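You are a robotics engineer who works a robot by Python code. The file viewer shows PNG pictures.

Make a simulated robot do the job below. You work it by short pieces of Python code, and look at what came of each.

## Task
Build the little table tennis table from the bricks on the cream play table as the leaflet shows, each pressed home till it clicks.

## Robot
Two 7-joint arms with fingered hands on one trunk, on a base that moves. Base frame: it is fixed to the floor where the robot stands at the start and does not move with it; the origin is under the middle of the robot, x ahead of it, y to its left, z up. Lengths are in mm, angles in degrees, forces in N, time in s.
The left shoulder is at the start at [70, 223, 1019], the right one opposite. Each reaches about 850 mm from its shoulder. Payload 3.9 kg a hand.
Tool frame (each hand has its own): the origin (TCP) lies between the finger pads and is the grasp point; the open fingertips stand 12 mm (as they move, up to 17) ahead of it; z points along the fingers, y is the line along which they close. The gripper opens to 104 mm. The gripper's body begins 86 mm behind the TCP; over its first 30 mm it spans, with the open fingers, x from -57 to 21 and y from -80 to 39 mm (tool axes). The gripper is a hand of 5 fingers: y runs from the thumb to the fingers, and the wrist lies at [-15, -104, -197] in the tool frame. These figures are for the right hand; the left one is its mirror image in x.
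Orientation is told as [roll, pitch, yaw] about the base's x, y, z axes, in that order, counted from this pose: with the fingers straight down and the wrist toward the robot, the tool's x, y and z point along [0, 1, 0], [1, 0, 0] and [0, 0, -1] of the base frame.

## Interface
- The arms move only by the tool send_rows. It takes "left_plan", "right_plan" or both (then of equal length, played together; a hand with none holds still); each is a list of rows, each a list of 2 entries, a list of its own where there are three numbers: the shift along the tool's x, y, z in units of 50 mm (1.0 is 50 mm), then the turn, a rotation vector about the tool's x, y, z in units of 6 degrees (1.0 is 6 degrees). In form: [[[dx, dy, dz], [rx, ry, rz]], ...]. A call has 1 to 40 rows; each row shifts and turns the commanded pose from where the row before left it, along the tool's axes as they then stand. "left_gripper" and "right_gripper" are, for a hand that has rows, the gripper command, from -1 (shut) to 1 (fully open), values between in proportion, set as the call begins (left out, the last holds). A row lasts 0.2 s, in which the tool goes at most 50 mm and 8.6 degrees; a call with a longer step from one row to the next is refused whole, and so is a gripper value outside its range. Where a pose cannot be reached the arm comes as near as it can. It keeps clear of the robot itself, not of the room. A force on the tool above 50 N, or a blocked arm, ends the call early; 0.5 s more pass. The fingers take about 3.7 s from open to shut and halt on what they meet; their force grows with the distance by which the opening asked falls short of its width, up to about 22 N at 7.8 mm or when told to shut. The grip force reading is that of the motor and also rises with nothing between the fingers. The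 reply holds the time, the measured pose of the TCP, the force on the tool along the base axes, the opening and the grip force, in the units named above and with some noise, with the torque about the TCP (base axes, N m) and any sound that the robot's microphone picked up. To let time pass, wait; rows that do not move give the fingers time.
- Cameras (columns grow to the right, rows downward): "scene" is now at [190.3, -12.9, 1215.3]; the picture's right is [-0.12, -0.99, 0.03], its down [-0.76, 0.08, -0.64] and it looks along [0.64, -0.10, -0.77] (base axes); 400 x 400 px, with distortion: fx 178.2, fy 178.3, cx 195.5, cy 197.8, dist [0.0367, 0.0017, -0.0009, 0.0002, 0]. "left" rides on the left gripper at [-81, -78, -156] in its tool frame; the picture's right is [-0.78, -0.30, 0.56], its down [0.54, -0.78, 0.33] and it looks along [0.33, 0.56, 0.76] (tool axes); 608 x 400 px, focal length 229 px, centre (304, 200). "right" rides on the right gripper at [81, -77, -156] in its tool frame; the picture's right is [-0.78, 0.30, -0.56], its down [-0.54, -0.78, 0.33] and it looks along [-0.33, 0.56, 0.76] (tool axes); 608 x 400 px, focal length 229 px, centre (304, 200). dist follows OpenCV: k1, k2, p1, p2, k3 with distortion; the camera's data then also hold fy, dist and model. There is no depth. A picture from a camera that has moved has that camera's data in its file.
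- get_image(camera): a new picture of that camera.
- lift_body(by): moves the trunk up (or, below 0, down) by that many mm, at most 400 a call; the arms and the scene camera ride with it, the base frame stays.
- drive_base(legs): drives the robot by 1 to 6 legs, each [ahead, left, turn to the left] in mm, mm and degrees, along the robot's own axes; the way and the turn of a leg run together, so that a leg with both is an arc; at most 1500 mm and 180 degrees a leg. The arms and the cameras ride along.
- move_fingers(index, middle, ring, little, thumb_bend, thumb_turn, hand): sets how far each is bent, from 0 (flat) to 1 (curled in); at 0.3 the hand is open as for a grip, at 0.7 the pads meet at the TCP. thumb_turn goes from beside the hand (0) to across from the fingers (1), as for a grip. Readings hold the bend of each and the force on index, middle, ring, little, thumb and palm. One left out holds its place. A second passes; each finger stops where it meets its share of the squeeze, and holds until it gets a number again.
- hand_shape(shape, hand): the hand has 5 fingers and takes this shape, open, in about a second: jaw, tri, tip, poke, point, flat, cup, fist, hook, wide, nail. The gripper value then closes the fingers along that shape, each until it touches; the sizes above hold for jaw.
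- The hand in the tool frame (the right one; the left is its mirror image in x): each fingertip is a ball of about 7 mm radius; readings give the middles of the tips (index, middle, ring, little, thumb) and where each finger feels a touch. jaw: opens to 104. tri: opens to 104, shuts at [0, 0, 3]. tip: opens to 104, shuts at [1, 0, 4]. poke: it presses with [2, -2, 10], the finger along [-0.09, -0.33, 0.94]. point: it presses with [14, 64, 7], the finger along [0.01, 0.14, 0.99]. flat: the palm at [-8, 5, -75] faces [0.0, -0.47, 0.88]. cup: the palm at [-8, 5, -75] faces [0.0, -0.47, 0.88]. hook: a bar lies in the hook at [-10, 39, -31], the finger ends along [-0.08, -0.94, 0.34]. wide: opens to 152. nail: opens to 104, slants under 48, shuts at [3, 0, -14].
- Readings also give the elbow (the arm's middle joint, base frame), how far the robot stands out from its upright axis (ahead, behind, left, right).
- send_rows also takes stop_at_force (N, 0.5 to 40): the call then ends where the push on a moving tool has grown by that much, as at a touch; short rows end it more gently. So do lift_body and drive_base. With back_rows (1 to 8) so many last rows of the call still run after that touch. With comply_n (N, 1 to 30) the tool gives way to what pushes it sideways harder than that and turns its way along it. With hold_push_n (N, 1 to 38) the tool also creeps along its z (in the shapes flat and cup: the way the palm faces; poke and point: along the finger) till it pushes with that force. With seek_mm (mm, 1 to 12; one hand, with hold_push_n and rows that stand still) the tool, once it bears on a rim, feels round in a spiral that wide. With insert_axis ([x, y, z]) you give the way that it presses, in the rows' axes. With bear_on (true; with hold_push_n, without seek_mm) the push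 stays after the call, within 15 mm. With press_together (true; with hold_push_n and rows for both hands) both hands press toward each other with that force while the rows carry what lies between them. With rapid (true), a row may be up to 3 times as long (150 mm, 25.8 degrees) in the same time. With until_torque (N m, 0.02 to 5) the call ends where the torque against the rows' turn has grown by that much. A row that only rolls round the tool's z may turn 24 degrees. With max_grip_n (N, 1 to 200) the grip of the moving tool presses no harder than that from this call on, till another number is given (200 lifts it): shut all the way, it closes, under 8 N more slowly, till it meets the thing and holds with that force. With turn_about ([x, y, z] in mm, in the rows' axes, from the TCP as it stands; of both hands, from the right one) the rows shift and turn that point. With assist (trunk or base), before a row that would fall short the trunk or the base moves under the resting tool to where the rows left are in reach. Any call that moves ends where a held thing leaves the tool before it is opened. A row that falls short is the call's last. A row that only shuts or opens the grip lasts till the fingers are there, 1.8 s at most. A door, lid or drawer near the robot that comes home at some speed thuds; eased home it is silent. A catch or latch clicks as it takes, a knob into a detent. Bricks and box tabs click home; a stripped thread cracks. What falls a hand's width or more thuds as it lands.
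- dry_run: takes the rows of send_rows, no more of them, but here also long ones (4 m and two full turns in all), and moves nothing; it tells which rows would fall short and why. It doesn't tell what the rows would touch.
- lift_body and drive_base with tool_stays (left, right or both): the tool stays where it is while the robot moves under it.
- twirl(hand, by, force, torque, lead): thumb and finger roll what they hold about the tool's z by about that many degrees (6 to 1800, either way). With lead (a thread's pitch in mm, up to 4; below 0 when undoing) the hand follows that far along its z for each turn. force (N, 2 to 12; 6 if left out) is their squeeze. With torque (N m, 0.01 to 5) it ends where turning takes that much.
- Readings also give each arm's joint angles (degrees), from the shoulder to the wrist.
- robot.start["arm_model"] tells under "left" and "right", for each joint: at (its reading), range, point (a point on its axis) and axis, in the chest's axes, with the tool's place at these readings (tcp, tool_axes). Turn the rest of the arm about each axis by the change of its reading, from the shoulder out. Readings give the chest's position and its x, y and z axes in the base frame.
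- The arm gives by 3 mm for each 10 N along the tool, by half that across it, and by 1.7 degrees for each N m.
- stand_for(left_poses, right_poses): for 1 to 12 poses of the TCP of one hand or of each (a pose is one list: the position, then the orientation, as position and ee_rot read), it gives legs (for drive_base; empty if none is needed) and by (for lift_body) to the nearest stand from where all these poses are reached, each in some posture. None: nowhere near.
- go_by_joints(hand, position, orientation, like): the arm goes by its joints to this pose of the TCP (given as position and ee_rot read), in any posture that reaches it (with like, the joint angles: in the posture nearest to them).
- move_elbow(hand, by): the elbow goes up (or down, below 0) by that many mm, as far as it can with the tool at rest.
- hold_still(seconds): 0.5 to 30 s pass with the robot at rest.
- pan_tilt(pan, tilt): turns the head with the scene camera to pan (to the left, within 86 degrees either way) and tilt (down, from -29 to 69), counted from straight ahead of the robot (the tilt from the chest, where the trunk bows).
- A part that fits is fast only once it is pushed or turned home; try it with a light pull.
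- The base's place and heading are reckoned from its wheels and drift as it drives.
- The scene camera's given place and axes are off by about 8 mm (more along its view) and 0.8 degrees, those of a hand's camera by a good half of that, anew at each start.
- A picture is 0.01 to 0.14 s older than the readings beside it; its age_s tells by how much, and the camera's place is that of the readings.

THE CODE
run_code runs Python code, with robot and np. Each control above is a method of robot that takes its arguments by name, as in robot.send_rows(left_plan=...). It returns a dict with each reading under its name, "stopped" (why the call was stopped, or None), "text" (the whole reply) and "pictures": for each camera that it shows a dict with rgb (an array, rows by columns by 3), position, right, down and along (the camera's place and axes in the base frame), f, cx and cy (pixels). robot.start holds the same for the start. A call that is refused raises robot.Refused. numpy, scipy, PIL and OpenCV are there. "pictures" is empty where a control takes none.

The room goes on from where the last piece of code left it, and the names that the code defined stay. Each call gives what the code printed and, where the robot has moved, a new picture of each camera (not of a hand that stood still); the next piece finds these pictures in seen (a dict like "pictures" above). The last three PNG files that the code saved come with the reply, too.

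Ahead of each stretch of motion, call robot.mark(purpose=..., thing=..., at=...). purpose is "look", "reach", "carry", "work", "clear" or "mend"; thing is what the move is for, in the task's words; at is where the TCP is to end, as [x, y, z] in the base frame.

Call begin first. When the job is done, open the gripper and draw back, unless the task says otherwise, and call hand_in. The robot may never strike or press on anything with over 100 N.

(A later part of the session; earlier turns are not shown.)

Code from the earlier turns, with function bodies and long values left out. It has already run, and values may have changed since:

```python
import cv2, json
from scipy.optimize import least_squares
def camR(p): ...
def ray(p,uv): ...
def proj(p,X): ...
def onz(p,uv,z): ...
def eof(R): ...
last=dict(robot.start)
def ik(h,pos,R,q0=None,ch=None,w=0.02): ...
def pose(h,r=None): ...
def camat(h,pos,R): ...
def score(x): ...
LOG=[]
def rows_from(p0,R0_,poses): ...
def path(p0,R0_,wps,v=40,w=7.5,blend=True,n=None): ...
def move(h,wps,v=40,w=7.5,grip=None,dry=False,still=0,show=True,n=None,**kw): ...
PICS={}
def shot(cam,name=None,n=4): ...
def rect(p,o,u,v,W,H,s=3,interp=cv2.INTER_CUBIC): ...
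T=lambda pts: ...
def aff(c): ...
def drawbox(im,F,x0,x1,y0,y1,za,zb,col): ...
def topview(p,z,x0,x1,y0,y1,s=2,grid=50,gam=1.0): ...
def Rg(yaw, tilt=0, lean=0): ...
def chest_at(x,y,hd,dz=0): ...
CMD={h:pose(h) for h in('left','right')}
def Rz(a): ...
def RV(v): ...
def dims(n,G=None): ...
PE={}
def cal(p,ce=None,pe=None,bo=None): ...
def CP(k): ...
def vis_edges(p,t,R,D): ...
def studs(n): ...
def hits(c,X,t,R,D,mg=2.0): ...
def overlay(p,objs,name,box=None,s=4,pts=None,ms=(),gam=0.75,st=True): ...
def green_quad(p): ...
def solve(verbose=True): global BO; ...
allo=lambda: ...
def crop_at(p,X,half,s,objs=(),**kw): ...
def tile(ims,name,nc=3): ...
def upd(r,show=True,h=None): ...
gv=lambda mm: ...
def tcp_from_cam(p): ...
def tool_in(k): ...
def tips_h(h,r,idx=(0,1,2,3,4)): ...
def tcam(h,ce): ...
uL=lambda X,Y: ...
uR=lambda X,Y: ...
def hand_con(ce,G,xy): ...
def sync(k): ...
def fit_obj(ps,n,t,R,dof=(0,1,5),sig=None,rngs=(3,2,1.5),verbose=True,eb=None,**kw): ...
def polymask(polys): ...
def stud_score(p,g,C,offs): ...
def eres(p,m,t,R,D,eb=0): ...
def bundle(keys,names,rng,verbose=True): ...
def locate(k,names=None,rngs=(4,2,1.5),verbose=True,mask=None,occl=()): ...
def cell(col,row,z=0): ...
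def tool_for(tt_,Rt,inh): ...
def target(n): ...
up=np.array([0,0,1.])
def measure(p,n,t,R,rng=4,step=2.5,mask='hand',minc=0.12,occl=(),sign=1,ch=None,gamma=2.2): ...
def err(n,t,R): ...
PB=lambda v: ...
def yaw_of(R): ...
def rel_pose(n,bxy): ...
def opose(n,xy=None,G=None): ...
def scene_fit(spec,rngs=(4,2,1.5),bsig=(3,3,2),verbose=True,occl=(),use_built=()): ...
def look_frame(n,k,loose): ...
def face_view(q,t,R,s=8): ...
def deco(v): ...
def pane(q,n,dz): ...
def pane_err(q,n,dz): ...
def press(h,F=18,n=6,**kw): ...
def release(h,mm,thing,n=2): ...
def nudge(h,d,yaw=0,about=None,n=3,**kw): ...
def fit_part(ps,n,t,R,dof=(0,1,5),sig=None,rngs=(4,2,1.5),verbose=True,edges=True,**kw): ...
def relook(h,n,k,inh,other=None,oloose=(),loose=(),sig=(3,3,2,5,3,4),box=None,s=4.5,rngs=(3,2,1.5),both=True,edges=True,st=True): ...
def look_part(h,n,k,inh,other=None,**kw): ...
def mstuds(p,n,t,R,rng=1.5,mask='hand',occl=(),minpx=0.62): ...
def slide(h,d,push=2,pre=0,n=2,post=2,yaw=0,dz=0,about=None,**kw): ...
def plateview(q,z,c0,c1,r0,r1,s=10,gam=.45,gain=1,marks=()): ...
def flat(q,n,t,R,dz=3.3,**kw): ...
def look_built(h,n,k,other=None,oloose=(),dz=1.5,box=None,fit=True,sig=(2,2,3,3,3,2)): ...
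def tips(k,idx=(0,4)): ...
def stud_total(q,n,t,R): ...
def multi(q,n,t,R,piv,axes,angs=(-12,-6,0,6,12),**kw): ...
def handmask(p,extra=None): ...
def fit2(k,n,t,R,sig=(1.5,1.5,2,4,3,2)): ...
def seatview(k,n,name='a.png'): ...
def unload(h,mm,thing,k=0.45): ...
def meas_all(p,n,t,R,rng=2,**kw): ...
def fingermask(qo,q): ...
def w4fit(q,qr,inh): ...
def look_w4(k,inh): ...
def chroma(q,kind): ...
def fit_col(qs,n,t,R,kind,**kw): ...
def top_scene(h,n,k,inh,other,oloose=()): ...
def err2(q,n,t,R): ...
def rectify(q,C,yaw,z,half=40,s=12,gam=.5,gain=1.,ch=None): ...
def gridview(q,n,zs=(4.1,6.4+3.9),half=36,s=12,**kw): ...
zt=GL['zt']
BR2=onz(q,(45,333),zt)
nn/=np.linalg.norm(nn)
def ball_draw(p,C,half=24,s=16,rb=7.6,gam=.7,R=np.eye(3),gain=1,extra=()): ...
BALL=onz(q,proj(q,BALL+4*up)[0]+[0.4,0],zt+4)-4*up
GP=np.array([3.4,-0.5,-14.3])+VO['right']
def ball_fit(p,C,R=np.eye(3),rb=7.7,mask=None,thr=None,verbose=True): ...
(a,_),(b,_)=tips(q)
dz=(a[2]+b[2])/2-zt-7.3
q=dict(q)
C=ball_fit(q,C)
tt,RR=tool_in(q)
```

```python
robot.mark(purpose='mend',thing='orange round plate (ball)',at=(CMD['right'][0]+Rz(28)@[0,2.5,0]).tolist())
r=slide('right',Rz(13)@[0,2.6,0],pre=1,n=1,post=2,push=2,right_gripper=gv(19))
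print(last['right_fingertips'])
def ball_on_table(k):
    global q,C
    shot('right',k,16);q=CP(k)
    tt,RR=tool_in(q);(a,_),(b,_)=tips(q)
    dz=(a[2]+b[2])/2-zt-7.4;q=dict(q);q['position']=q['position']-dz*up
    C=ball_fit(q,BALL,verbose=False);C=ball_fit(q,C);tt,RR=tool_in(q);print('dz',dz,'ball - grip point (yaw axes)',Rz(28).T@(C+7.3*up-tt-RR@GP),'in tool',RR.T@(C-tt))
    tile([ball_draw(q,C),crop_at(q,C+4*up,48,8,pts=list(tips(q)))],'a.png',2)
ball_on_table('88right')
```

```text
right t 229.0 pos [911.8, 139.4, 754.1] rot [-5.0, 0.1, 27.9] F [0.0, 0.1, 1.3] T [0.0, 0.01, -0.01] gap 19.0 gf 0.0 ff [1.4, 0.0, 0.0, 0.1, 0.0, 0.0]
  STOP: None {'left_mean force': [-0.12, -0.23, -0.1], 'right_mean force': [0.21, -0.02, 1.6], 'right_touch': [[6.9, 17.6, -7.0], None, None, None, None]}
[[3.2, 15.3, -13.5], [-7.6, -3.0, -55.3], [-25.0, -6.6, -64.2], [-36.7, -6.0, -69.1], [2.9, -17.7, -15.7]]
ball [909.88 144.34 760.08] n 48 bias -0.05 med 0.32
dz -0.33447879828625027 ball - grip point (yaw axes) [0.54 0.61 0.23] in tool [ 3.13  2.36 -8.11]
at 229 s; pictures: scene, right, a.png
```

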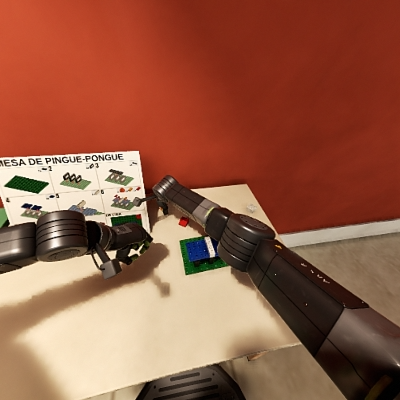

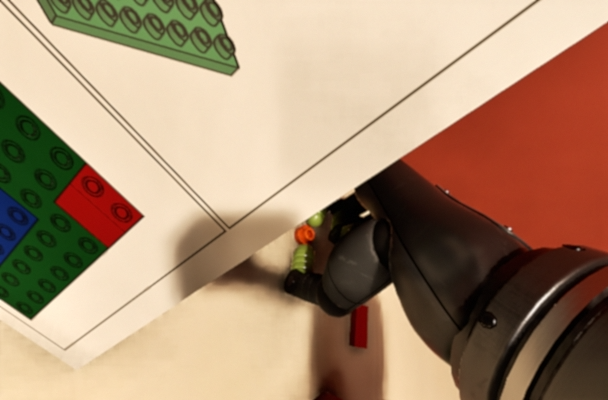

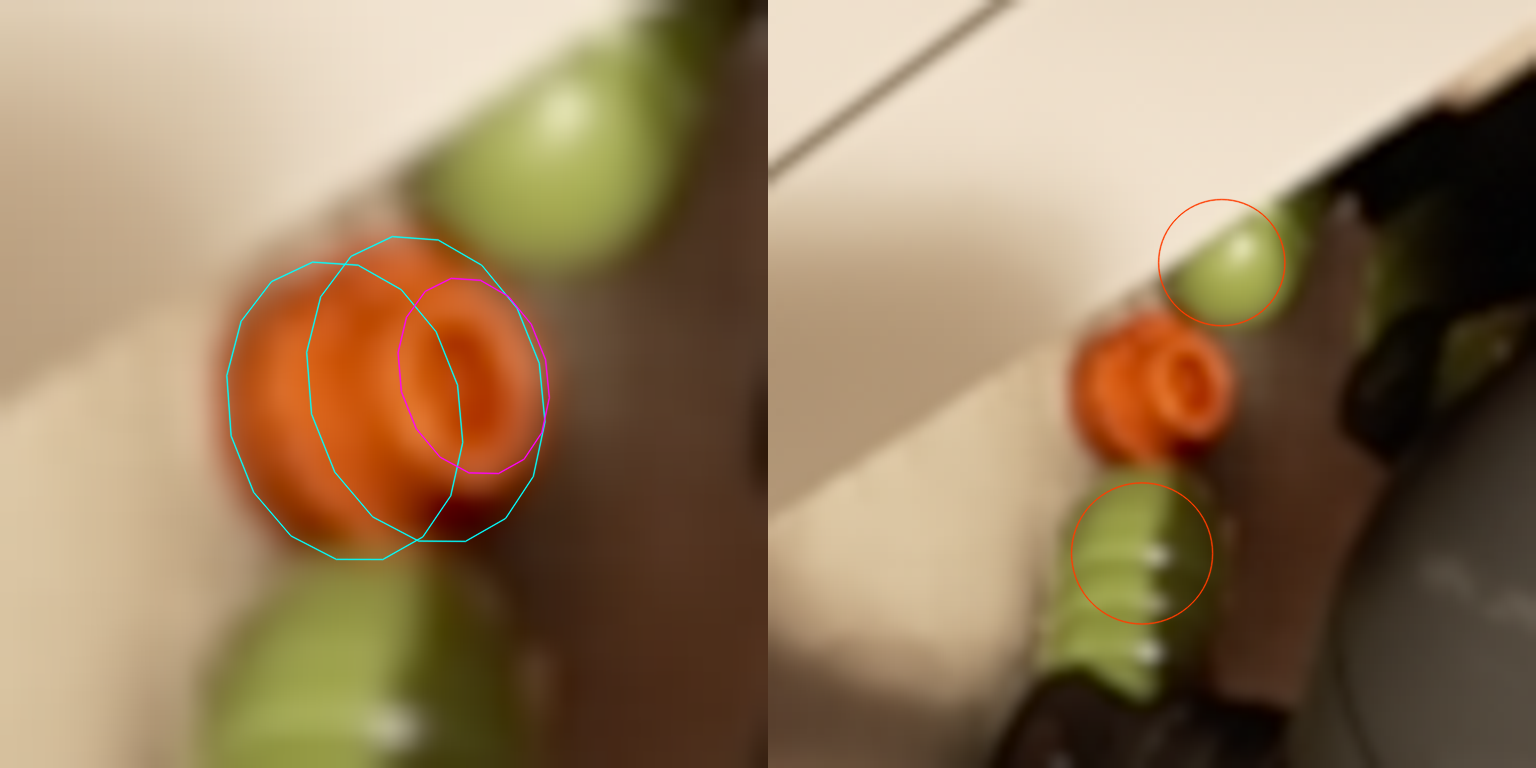

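```python
robot.mark(purpose='reach',thing='orange round plate (ball)',at=CMD['right'][0].tolist())
r=press('right',3,4,right_gripper=-1,max_grip_n=5)
print(last['right_fingertips'])
ball_on_table('89right')
```

```text
right t 230.5 pos [911.9, 139.4, 754.5] rot [-4.9, 0.1, 28.0] F [0.4, 1.1, 3.9] T [0.05, 0.01, -0.02] gap 10.0 gf 4.6 ff [5.9, 0.0, 0.1, 0.1, 4.5, 0.1]
  STOP: None {'left_mean force': [0.02, -0.09, -0.03], 'right_mean force': [0.74, 0.11, 3.16], 'right_touch': [[4.7, 8.4, -10.8], None, None, None, [4.1, -9.2, -12.7]]}
[[2.7, 10.6, -13.9], [-8.8, -4.0, -55.1], [-24.3, -6.5, -62.3], [-36.2, -7.9, -68.2], [1.8, -13.8, -14.2]]
ball [907.57 145.58 760.08] n 48 bias -1.06 med 0.35
dz -0.3870513750933018 ball - grip point (yaw axes) [-0.16  2.68 -0.24] in tool [ 5.24  1.65 -7.82]
at 231 s; pictures: scene, right, a.png
```

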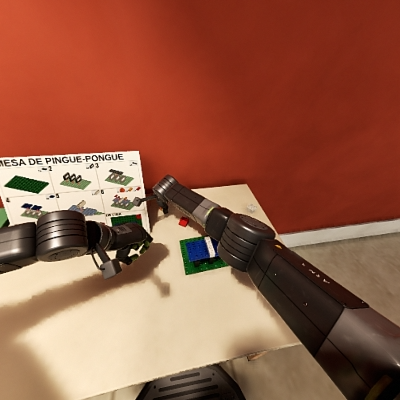

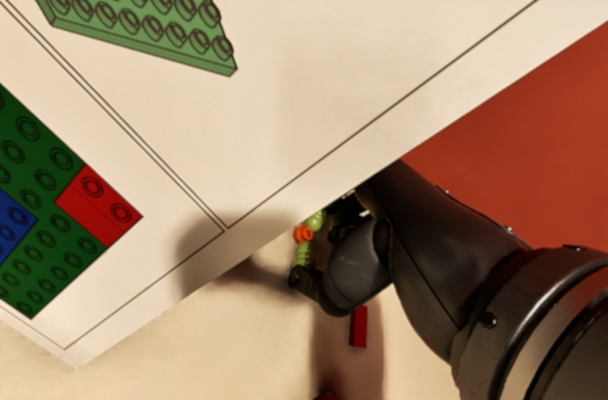

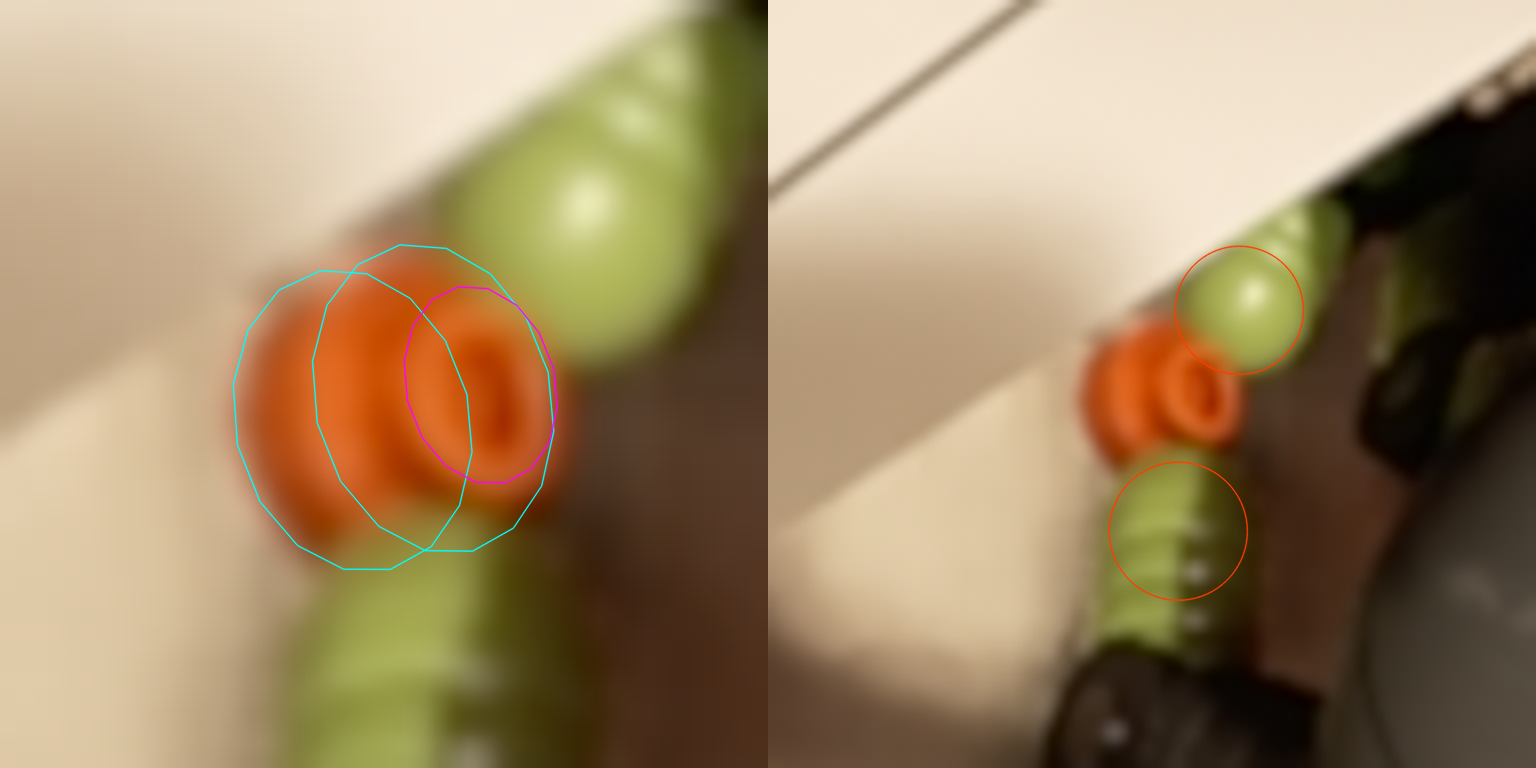

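```python
robot.mark(purpose='carry',thing='orange round plate (ball)',at=(target('ball')[0]-4*up).tolist())
p0,R0=CMD['right']
r=move('right',[(p0+6*up,R0)],n=2,still=1)
print(last['right_fingertips'])
shot('right','90right',16)
box=(278,208,326,268)
tile([overlay(PICS[k],[],None,box,12,gam=.7) for k in('87right','89right','90right')],'a.png',3)
```

```text
right t 231.4 pos [912.5, 137.8, 758.1] rot [-5.1, 0.3, 27.8] F [0.4, -0.1, -0.3] T [0.04, -0.01, -0.01] gap 9.4 gf 2.8 ff [2.1, 0.1, 0.0, 0.1, 2.3, 0.0]
  STOP: None {'right_touch': [[6.3, 5.7, -8.4], None, None, None, [6.7, -9.0, -8.6]]}
[[2.7, 10.6, -13.9], [-9.4, -3.0, -54.7], [-24.7, -5.5, -62.0], [-37.4, -7.3, -67.7], [3.5, -14.1, -14.4]]
at 231 s; pictures: scene, right, a.png
```

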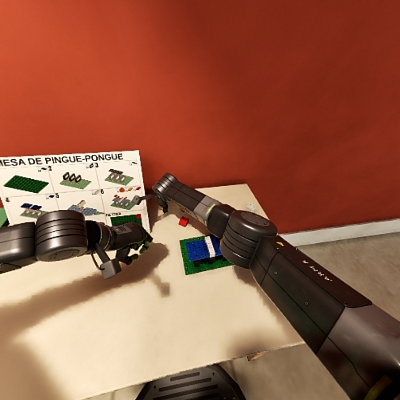

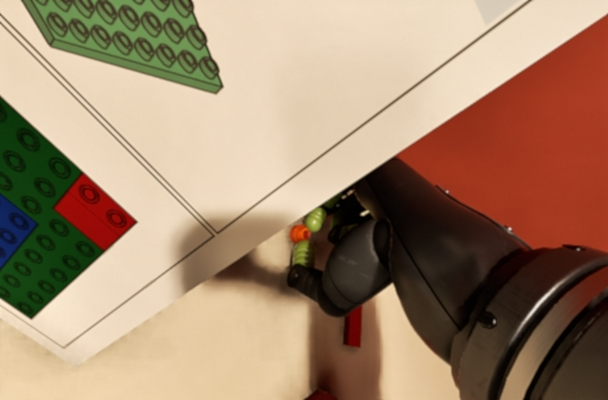

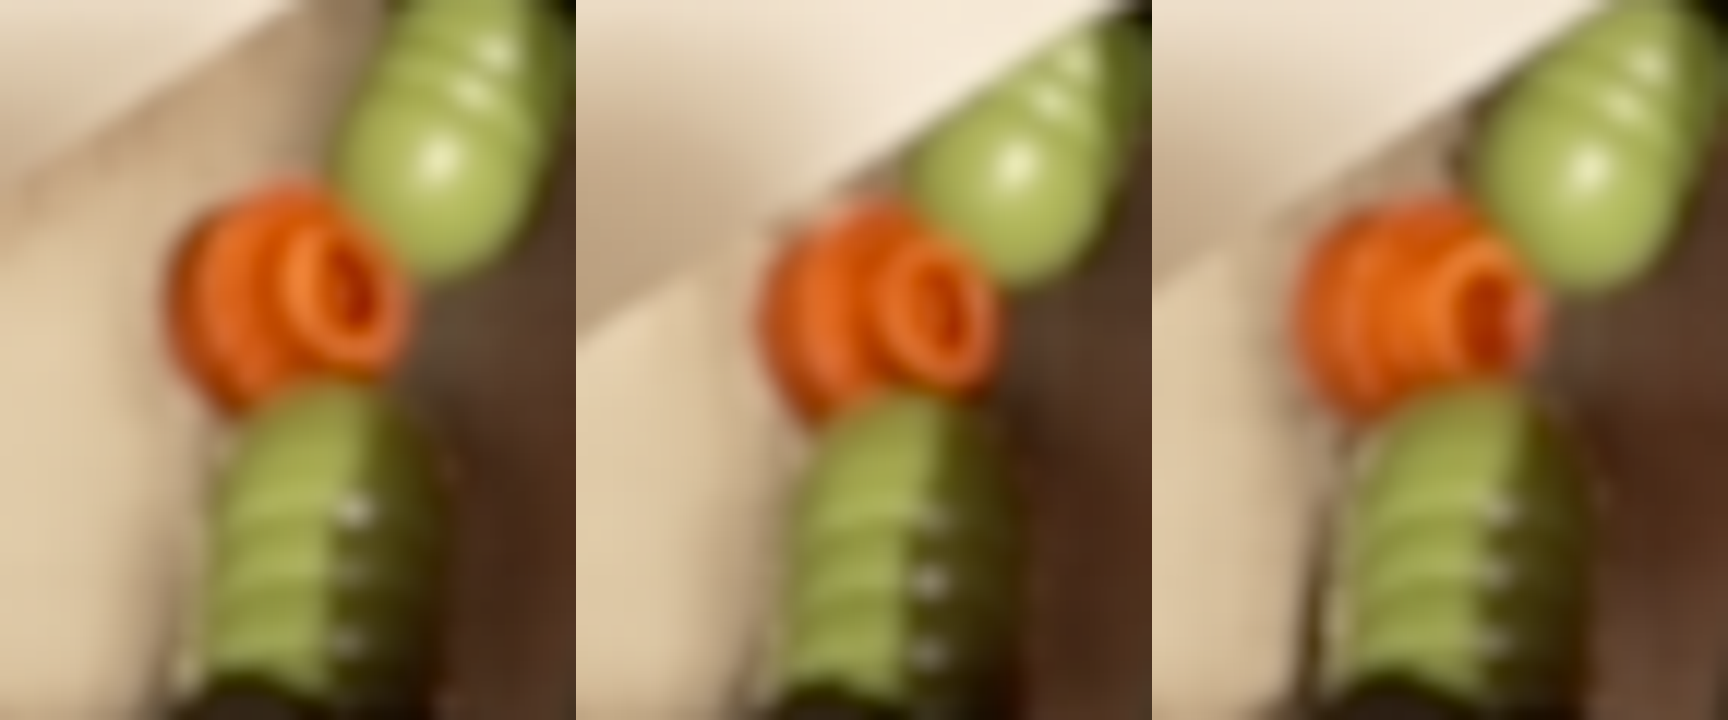

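```python
def track(q0,k1):
    p1=PICS[k1];g=lambda p:np.clip(p['rgb'].mean(2),0,255).astype(np.uint8);g0,g1=g(q0),g(p1)
    m=np.zeros_like(g0);cv2.fillPoly(m,[np.array([(10,10),(300,10),(240,200),(150,260),(80,340),(10,300)])],1);m[325:355,340:372]=1;m[385:395,300:340]=0
    P0=cv2.goodFeaturesToTrack(g0,120,.02,5,mask=m);P1,st,_=cv2.calcOpticalFlowPyrLK(g0,g1,P0,None,winSize=(15,15),maxLevel=3);P0,P1=P0[st[:,0]>0,0],P1[st[:,0]>0,0]
    X=[]
    for u in P0:
        o,d=ray(q0,u);X.append(onz(q0,u,zt+3) if u[0]>330 else o+d*((BR2+5*nn-o)@nn)/(d@nn))
    X=np.array(X);w=np.where(P0[:,0]>330,4,1)[:,None]
    def mk(x):
        q1=dict(q0);q1.update(rgb=p1['rgb'],read=p1['read']);M=RV(x[3:])@camR(q0);q1.update(position=q0['position']+x[:3],right=M[:,0],down=M[:,1],along=M[:,2]);return q1
    o=least_squares(lambda x:np.r_[(w*(proj(mk(x),X)-P1)).ravel()/.3,x[3:]/.2],np.zeros(6),loss='soft_l1');print(o.x,len(X),(P0[:,0]>330).sum(),np.median(np.abs(o.fun))*.3);return mk(o.x)
q89=q;C89=C;q=track(q89,'90right');print('TCP moved',Rz(28).T@(tool_in(q)[0]-tool_in(q89)[0]))
C=ball_fit(q,C89);print(Rz(28).T@(C-C89))
tile([ball_draw(q89,C89),ball_draw(q,C89)],'a.png',2)
```

```text
[ 0.78 -0.08  5.12 -0.09  0.05 -0.02] 67 2 0.1489644612444181
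TCP moved [ 0.39 -0.62  5.1 ]
ball [909.6  146.09 760.08] n 48 bias -0.73 med 0.49
[ 2.04 -0.5   0.  ]
at 231 s; pictures: a.png
```

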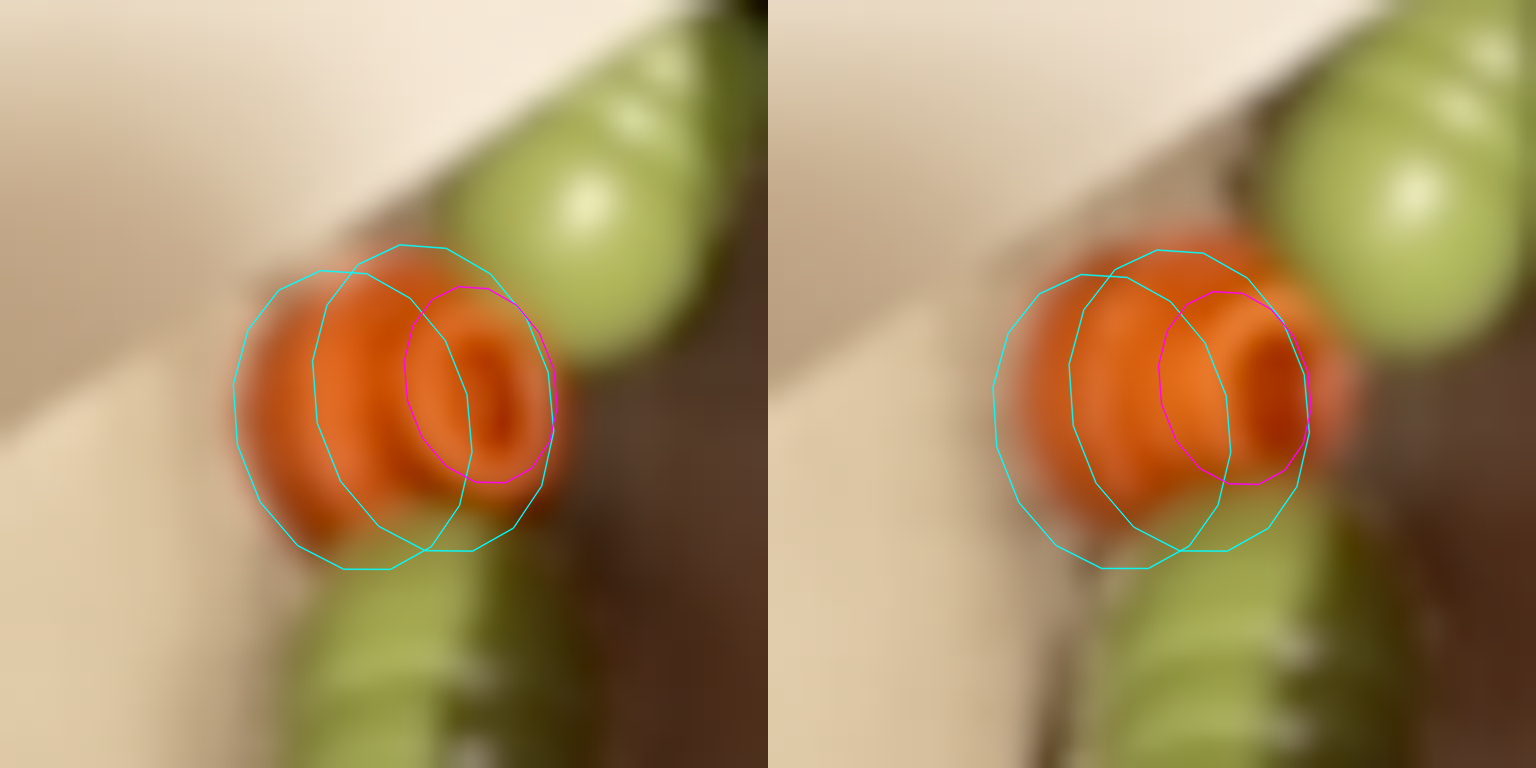

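```python
p0,R0=CMD['right']
r=move('right',[(p0+[-28,-24,8],R0)],n=3)
print(last['right_fingertips'])
shot('right','91right',24)
tile([overlay(PICS[k],[],None,box,12,gam=.7) for k in('89right','90right','91right')],'a.png',3)
```

```text
right t 232.5 pos [881.6, 113.9, 766.4] rot [-5.3, 0.0, 27.8] F [0.6, 0.5, 0.0] T [0.0, -0.01, -0.02] gap 8.9 gf 3.3 ff [2.2, 0.0, 0.0, 0.1, 2.6, 0.0]
  STOP: None {'right_touch': [[6.8, 6.4, -8.0], None, None, None, [8.5, -8.8, -9.8]]}
[[2.7, 10.6, -13.9], [-8.7, -3.0, -54.9], [-25.1, -6.1, -60.9], [-36.0, -6.6, -67.0], [3.5, -14.1, -14.4]]
at 233 s; pictures: scene, right, a.png
```

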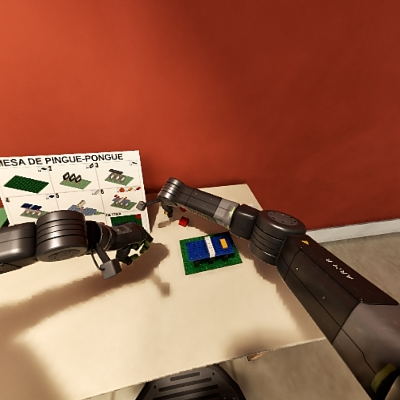

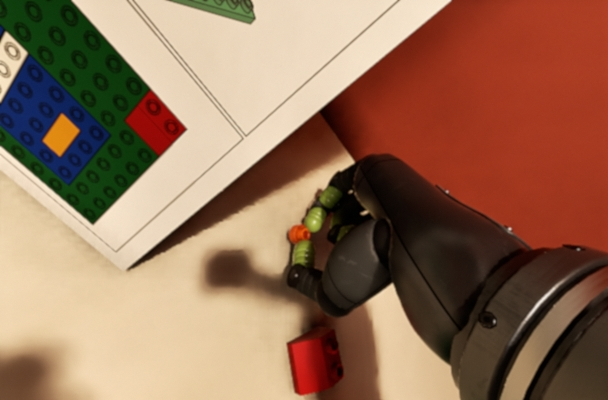

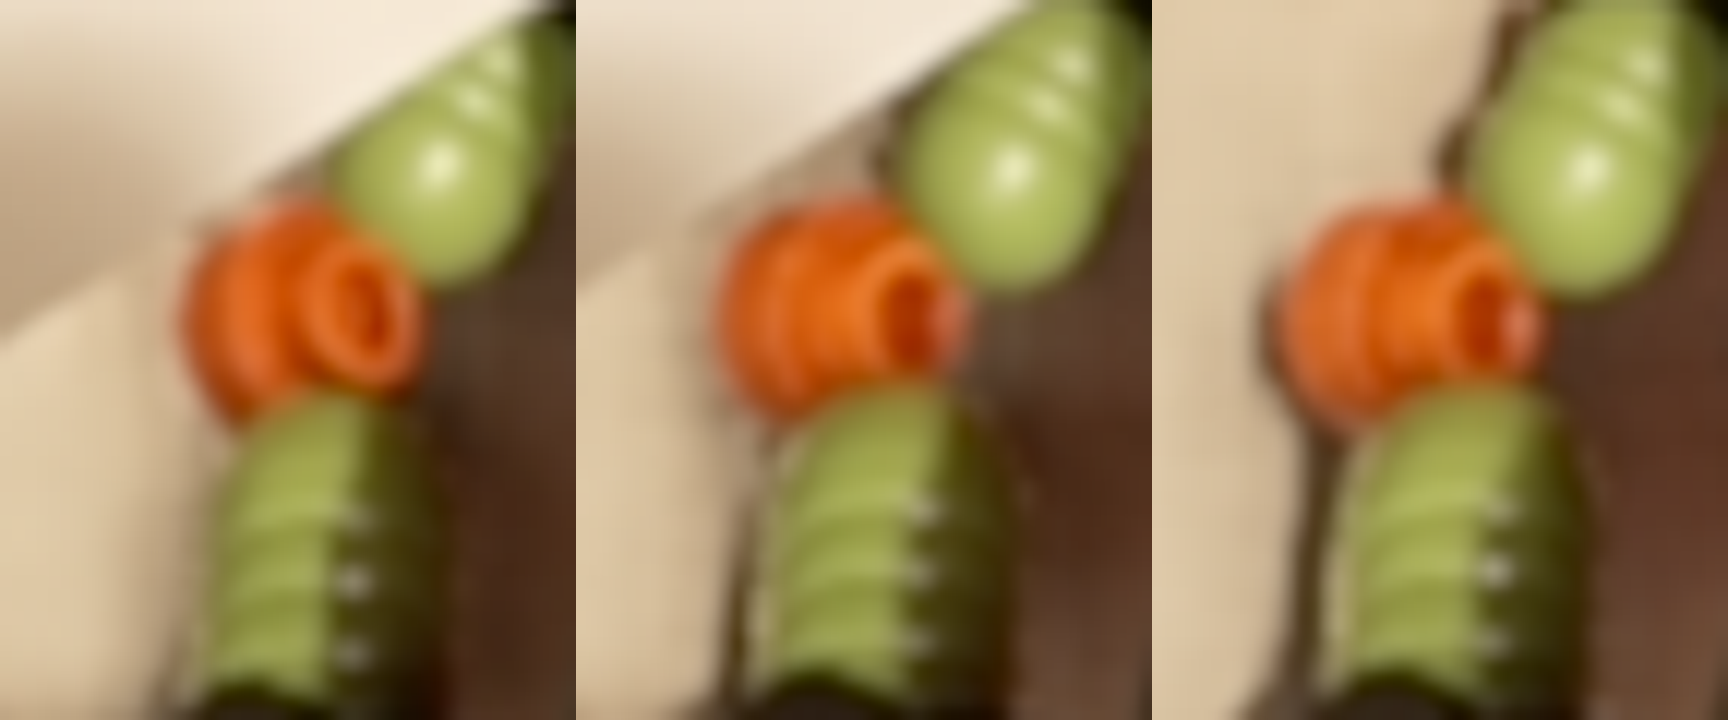

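```python
p0,R0=pose('right')[0],CMD['right'][1];CMD['right']=(p0,R0)
robot.mark(purpose='mend',thing='orange round plate (ball)',at=[p0[0]-2,p0[1]+4,753.5])
r=move('right',[(np.array([p0[0],p0[1],756.3]),R0)],n=2)
shot('right','92right',12)
r=press('right',2,3,right_gripper=gv(21))
print(last['right_fingertips'])
q=CP('92right');tt,RR=tool_in(q);BALL=tt+RR@[6,1.6,-7];BALL[2]=zt
ball_on_table('93right')
tile([overlay(PICS[k],[],None,box,12,gam=.7) for k in('92right','93right','88right')],'b.png',3)
```

```text
right t 233.3 pos [883.2, 112.9, 757.4] rot [-5.1, 0.1, 27.7] F [0.2, 0.0, -0.2] T [0.0, 0.0, 0.0] gap 8.6 gf 2.6 ff [2.5, 0.1, 0.0, 0.0, 2.4, 0.0]
  STOP: None {'right_touch': [[6.8, 5.7, -8.7], None, None, None, [6.8, -9.1, -9.3]]}
right t 235.1 pos [882.7, 113.2, 755.2] rot [-5.1, 0.1, 27.7] F [0.1, -1.0, 0.1] T [-0.03, 0.01, -0.02] gap 20.6 gf 0.1 ff [0.1, 0.0, 0.0, 0.1, 0.1, 0.1]
  STOP: None {'left_mean force': [0.01, 0.07, -0.08], 'right_mean force': [-0.17, 0.22, 0.0]}
[[1.7, 17.2, -13.4], [-9.5, -3.8, -48.6], [-24.9, -6.8, -55.9], [-36.8, -7.9, -62.3], [2.9, -18.8, -14.8]]
ball [876.99 122.11 760.08] n 48 bias -0.88 med 0.12
dz 1.0861880362404914 ball - grip point (yaw axes) [-1.38  5.77 -0.2 ] in tool [ 8.31  0.42 -8.14]
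at 235 s; pictures: scene, right, a.png, b.png
```

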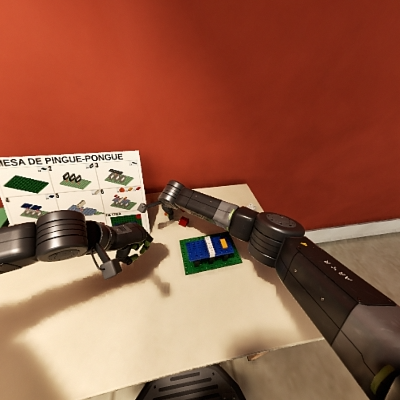

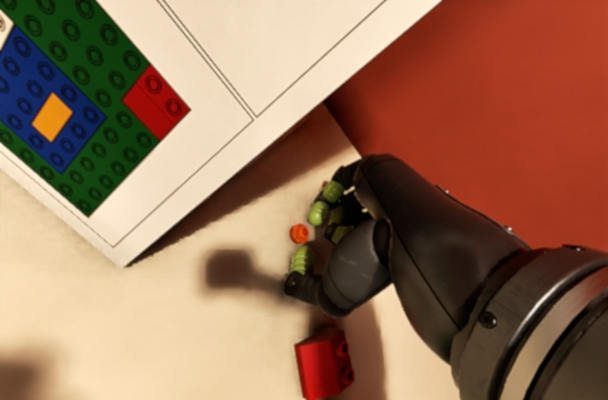

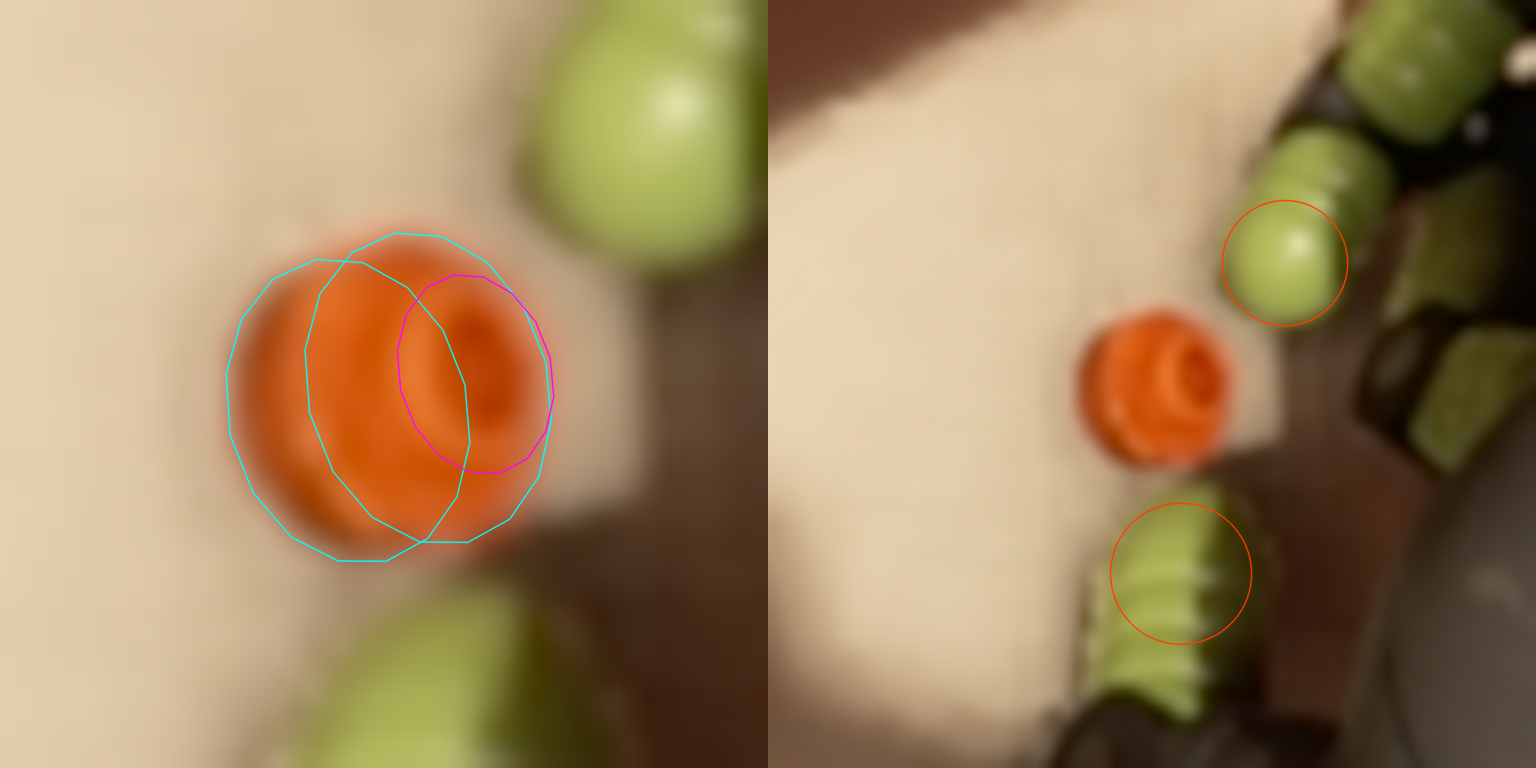

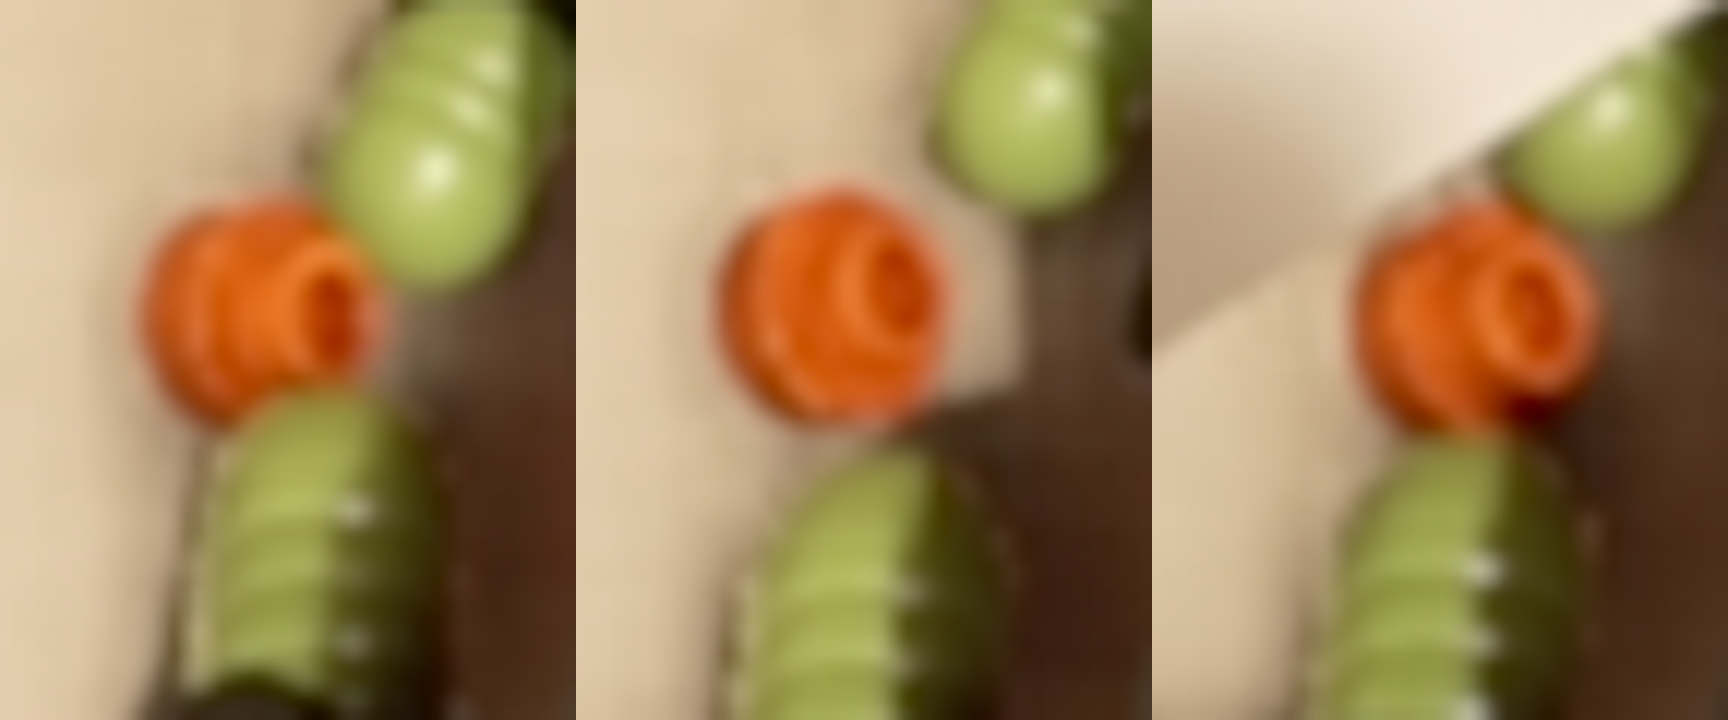

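```python
r=slide('right',Rz(13)@[-0.4,5.8,0],n=1,post=3,push=2.5)
print(last['right_fingertips'])
BALL=C;ball_on_table('94right')
tile([overlay(PICS[k],[],None,box,12,gam=.7) for k in('89right','94right','88right')],'b.png',3)
```

```text
right t 236.2 pos [879.9, 118.9, 753.8] rot [-5.1, -0.1, 27.7] F [1.0, 0.0, 3.6] T [0.02, 0.0, 0.01] gap 21.6 gf 0.0 ff [3.1, 0.0, 0.0, 0.0, 0.0, 0.1]
  STOP: None {'left_mean force': [-0.18, 0.31, -0.2], 'right_mean force': [0.82, 0.45, 1.96], 'right_touch': [[5.3, 12.8, -6.4], None, None, None, None]}
[[2.8, 17.5, -14.1], [-9.2, -4.1, -46.8], [-24.9, -6.8, -55.9], [-36.8, -7.9, -62.3], [2.9, -18.8, -14.8]]
ball [878.49 121.87 760.08] n 48 bias -0.62 med 0.35
dz -0.04881737961479793 ball - grip point (yaw axes) [-0.29 -1.69  0.1 ] in tool [ 0.85  1.51 -7.78]
at 236 s; pictures: scene, right, a.png, b.png
```

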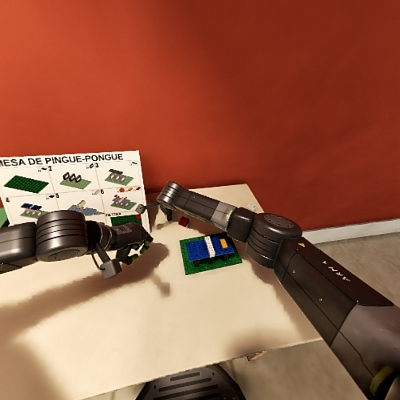

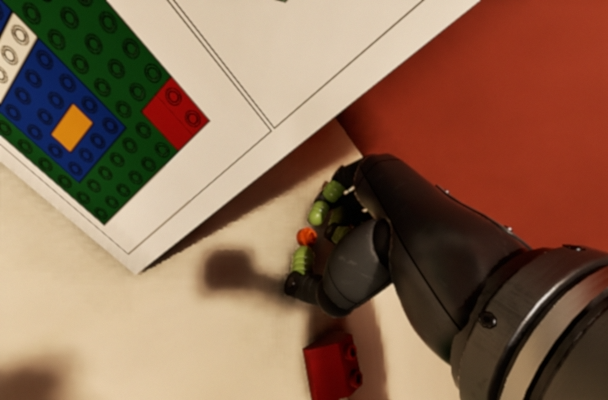

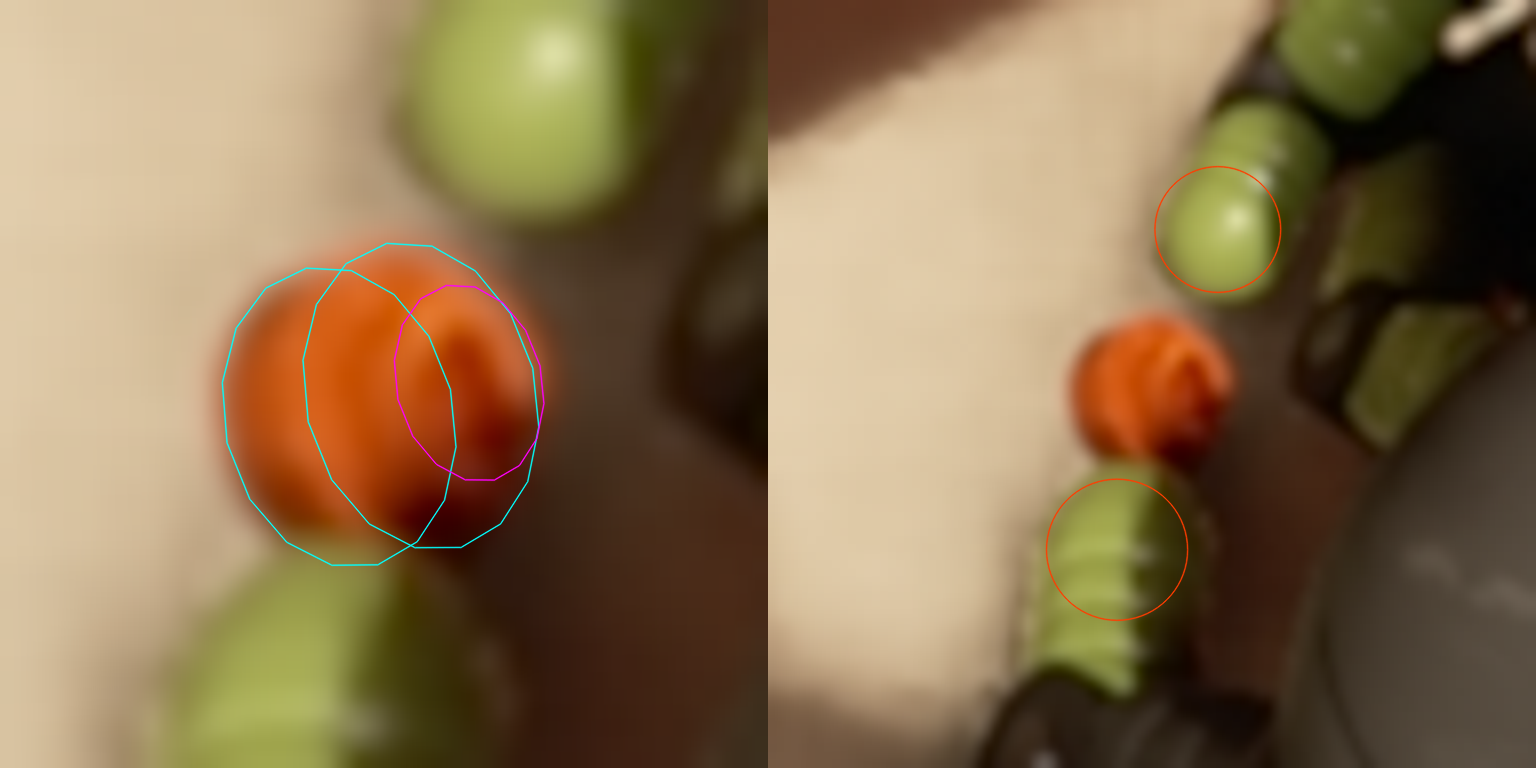

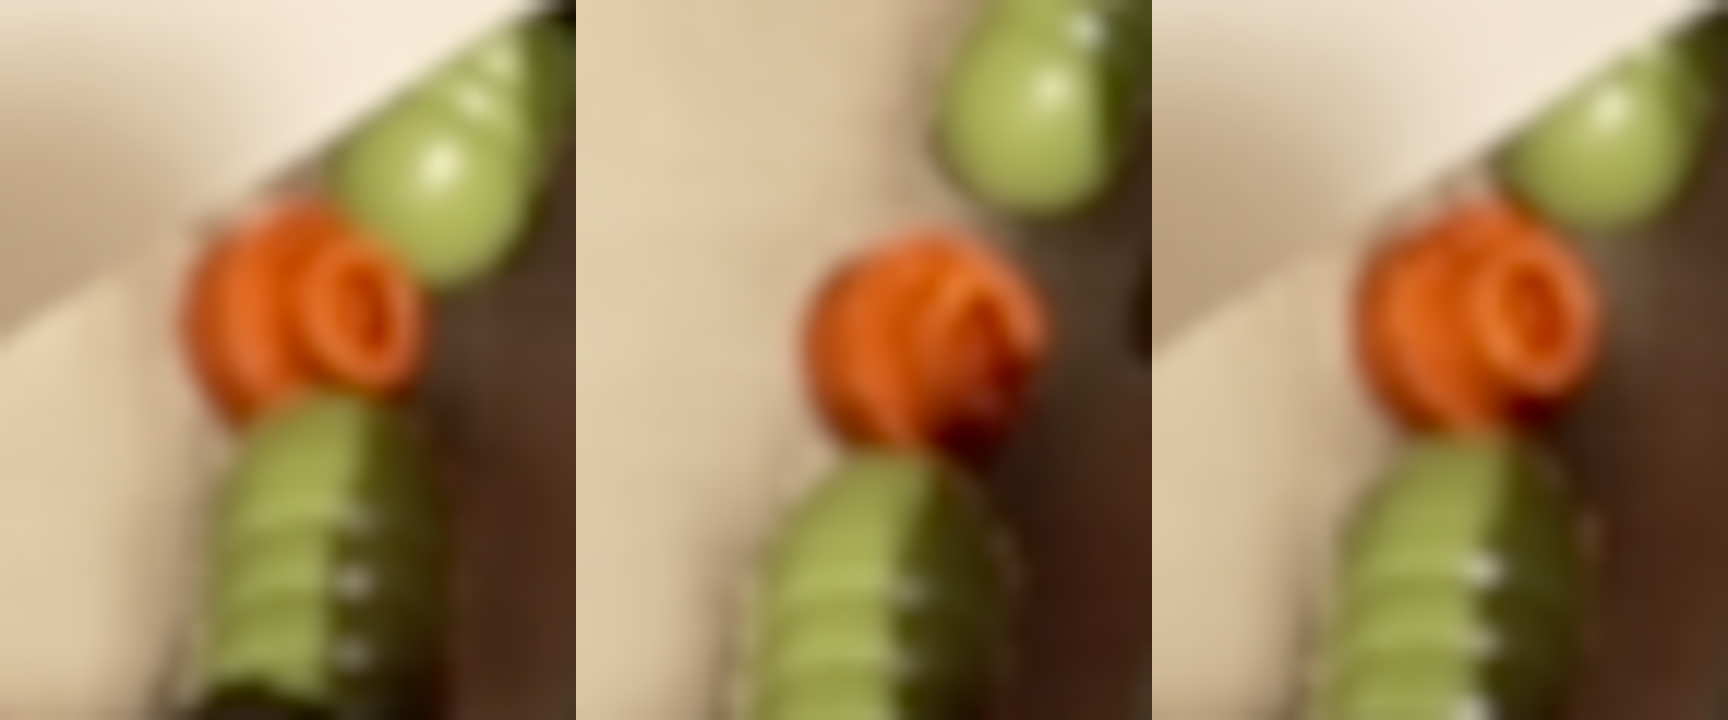

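```python
r=press('right',3,4,right_gripper=-1,max_grip_n=5)
print(last['right_fingertips'])
BALL=C;ball_on_table('95right')
tile([overlay(PICS[k],[],None,box,12,gam=.7) for k in('89right','94right','95right')],'b.png',3)
```

```text
right t 237.8 pos [879.8, 118.9, 753.5] rot [-5.1, 0.0, 27.8] F [-1.3, 0.5, 3.2] T [0.0, -0.03, 0.01] gap 12.1 gf 5.0 ff [5.9, 0.1, 0.1, 0.0, 5.3, 0.0]
  STOP: None {'left_mean force': [0.04, 0.14, -0.05], 'right_mean force': [0.23, 0.38, 2.7], 'right_touch': [[2.6, 8.9, -10.9], None, None, None, [2.2, -9.0, -12.4]]}
[[3.3, 11.9, -13.9], [-8.9, -2.4, -56.4], [-24.9, -6.9, -62.7], [-35.9, -7.1, -68.2], [3.5, -13.4, -16.1]]
ball [878.63 122.31 760.08] n 43 bias -1.11 med 0.66
dz 0.05306758436265646 ball - grip point (yaw axes) [ 0.09 -1.37  0.6 ] in tool [ 1.13  1.89 -8.3 ]
at 238 s; pictures: scene, right, a.png, b.png
```

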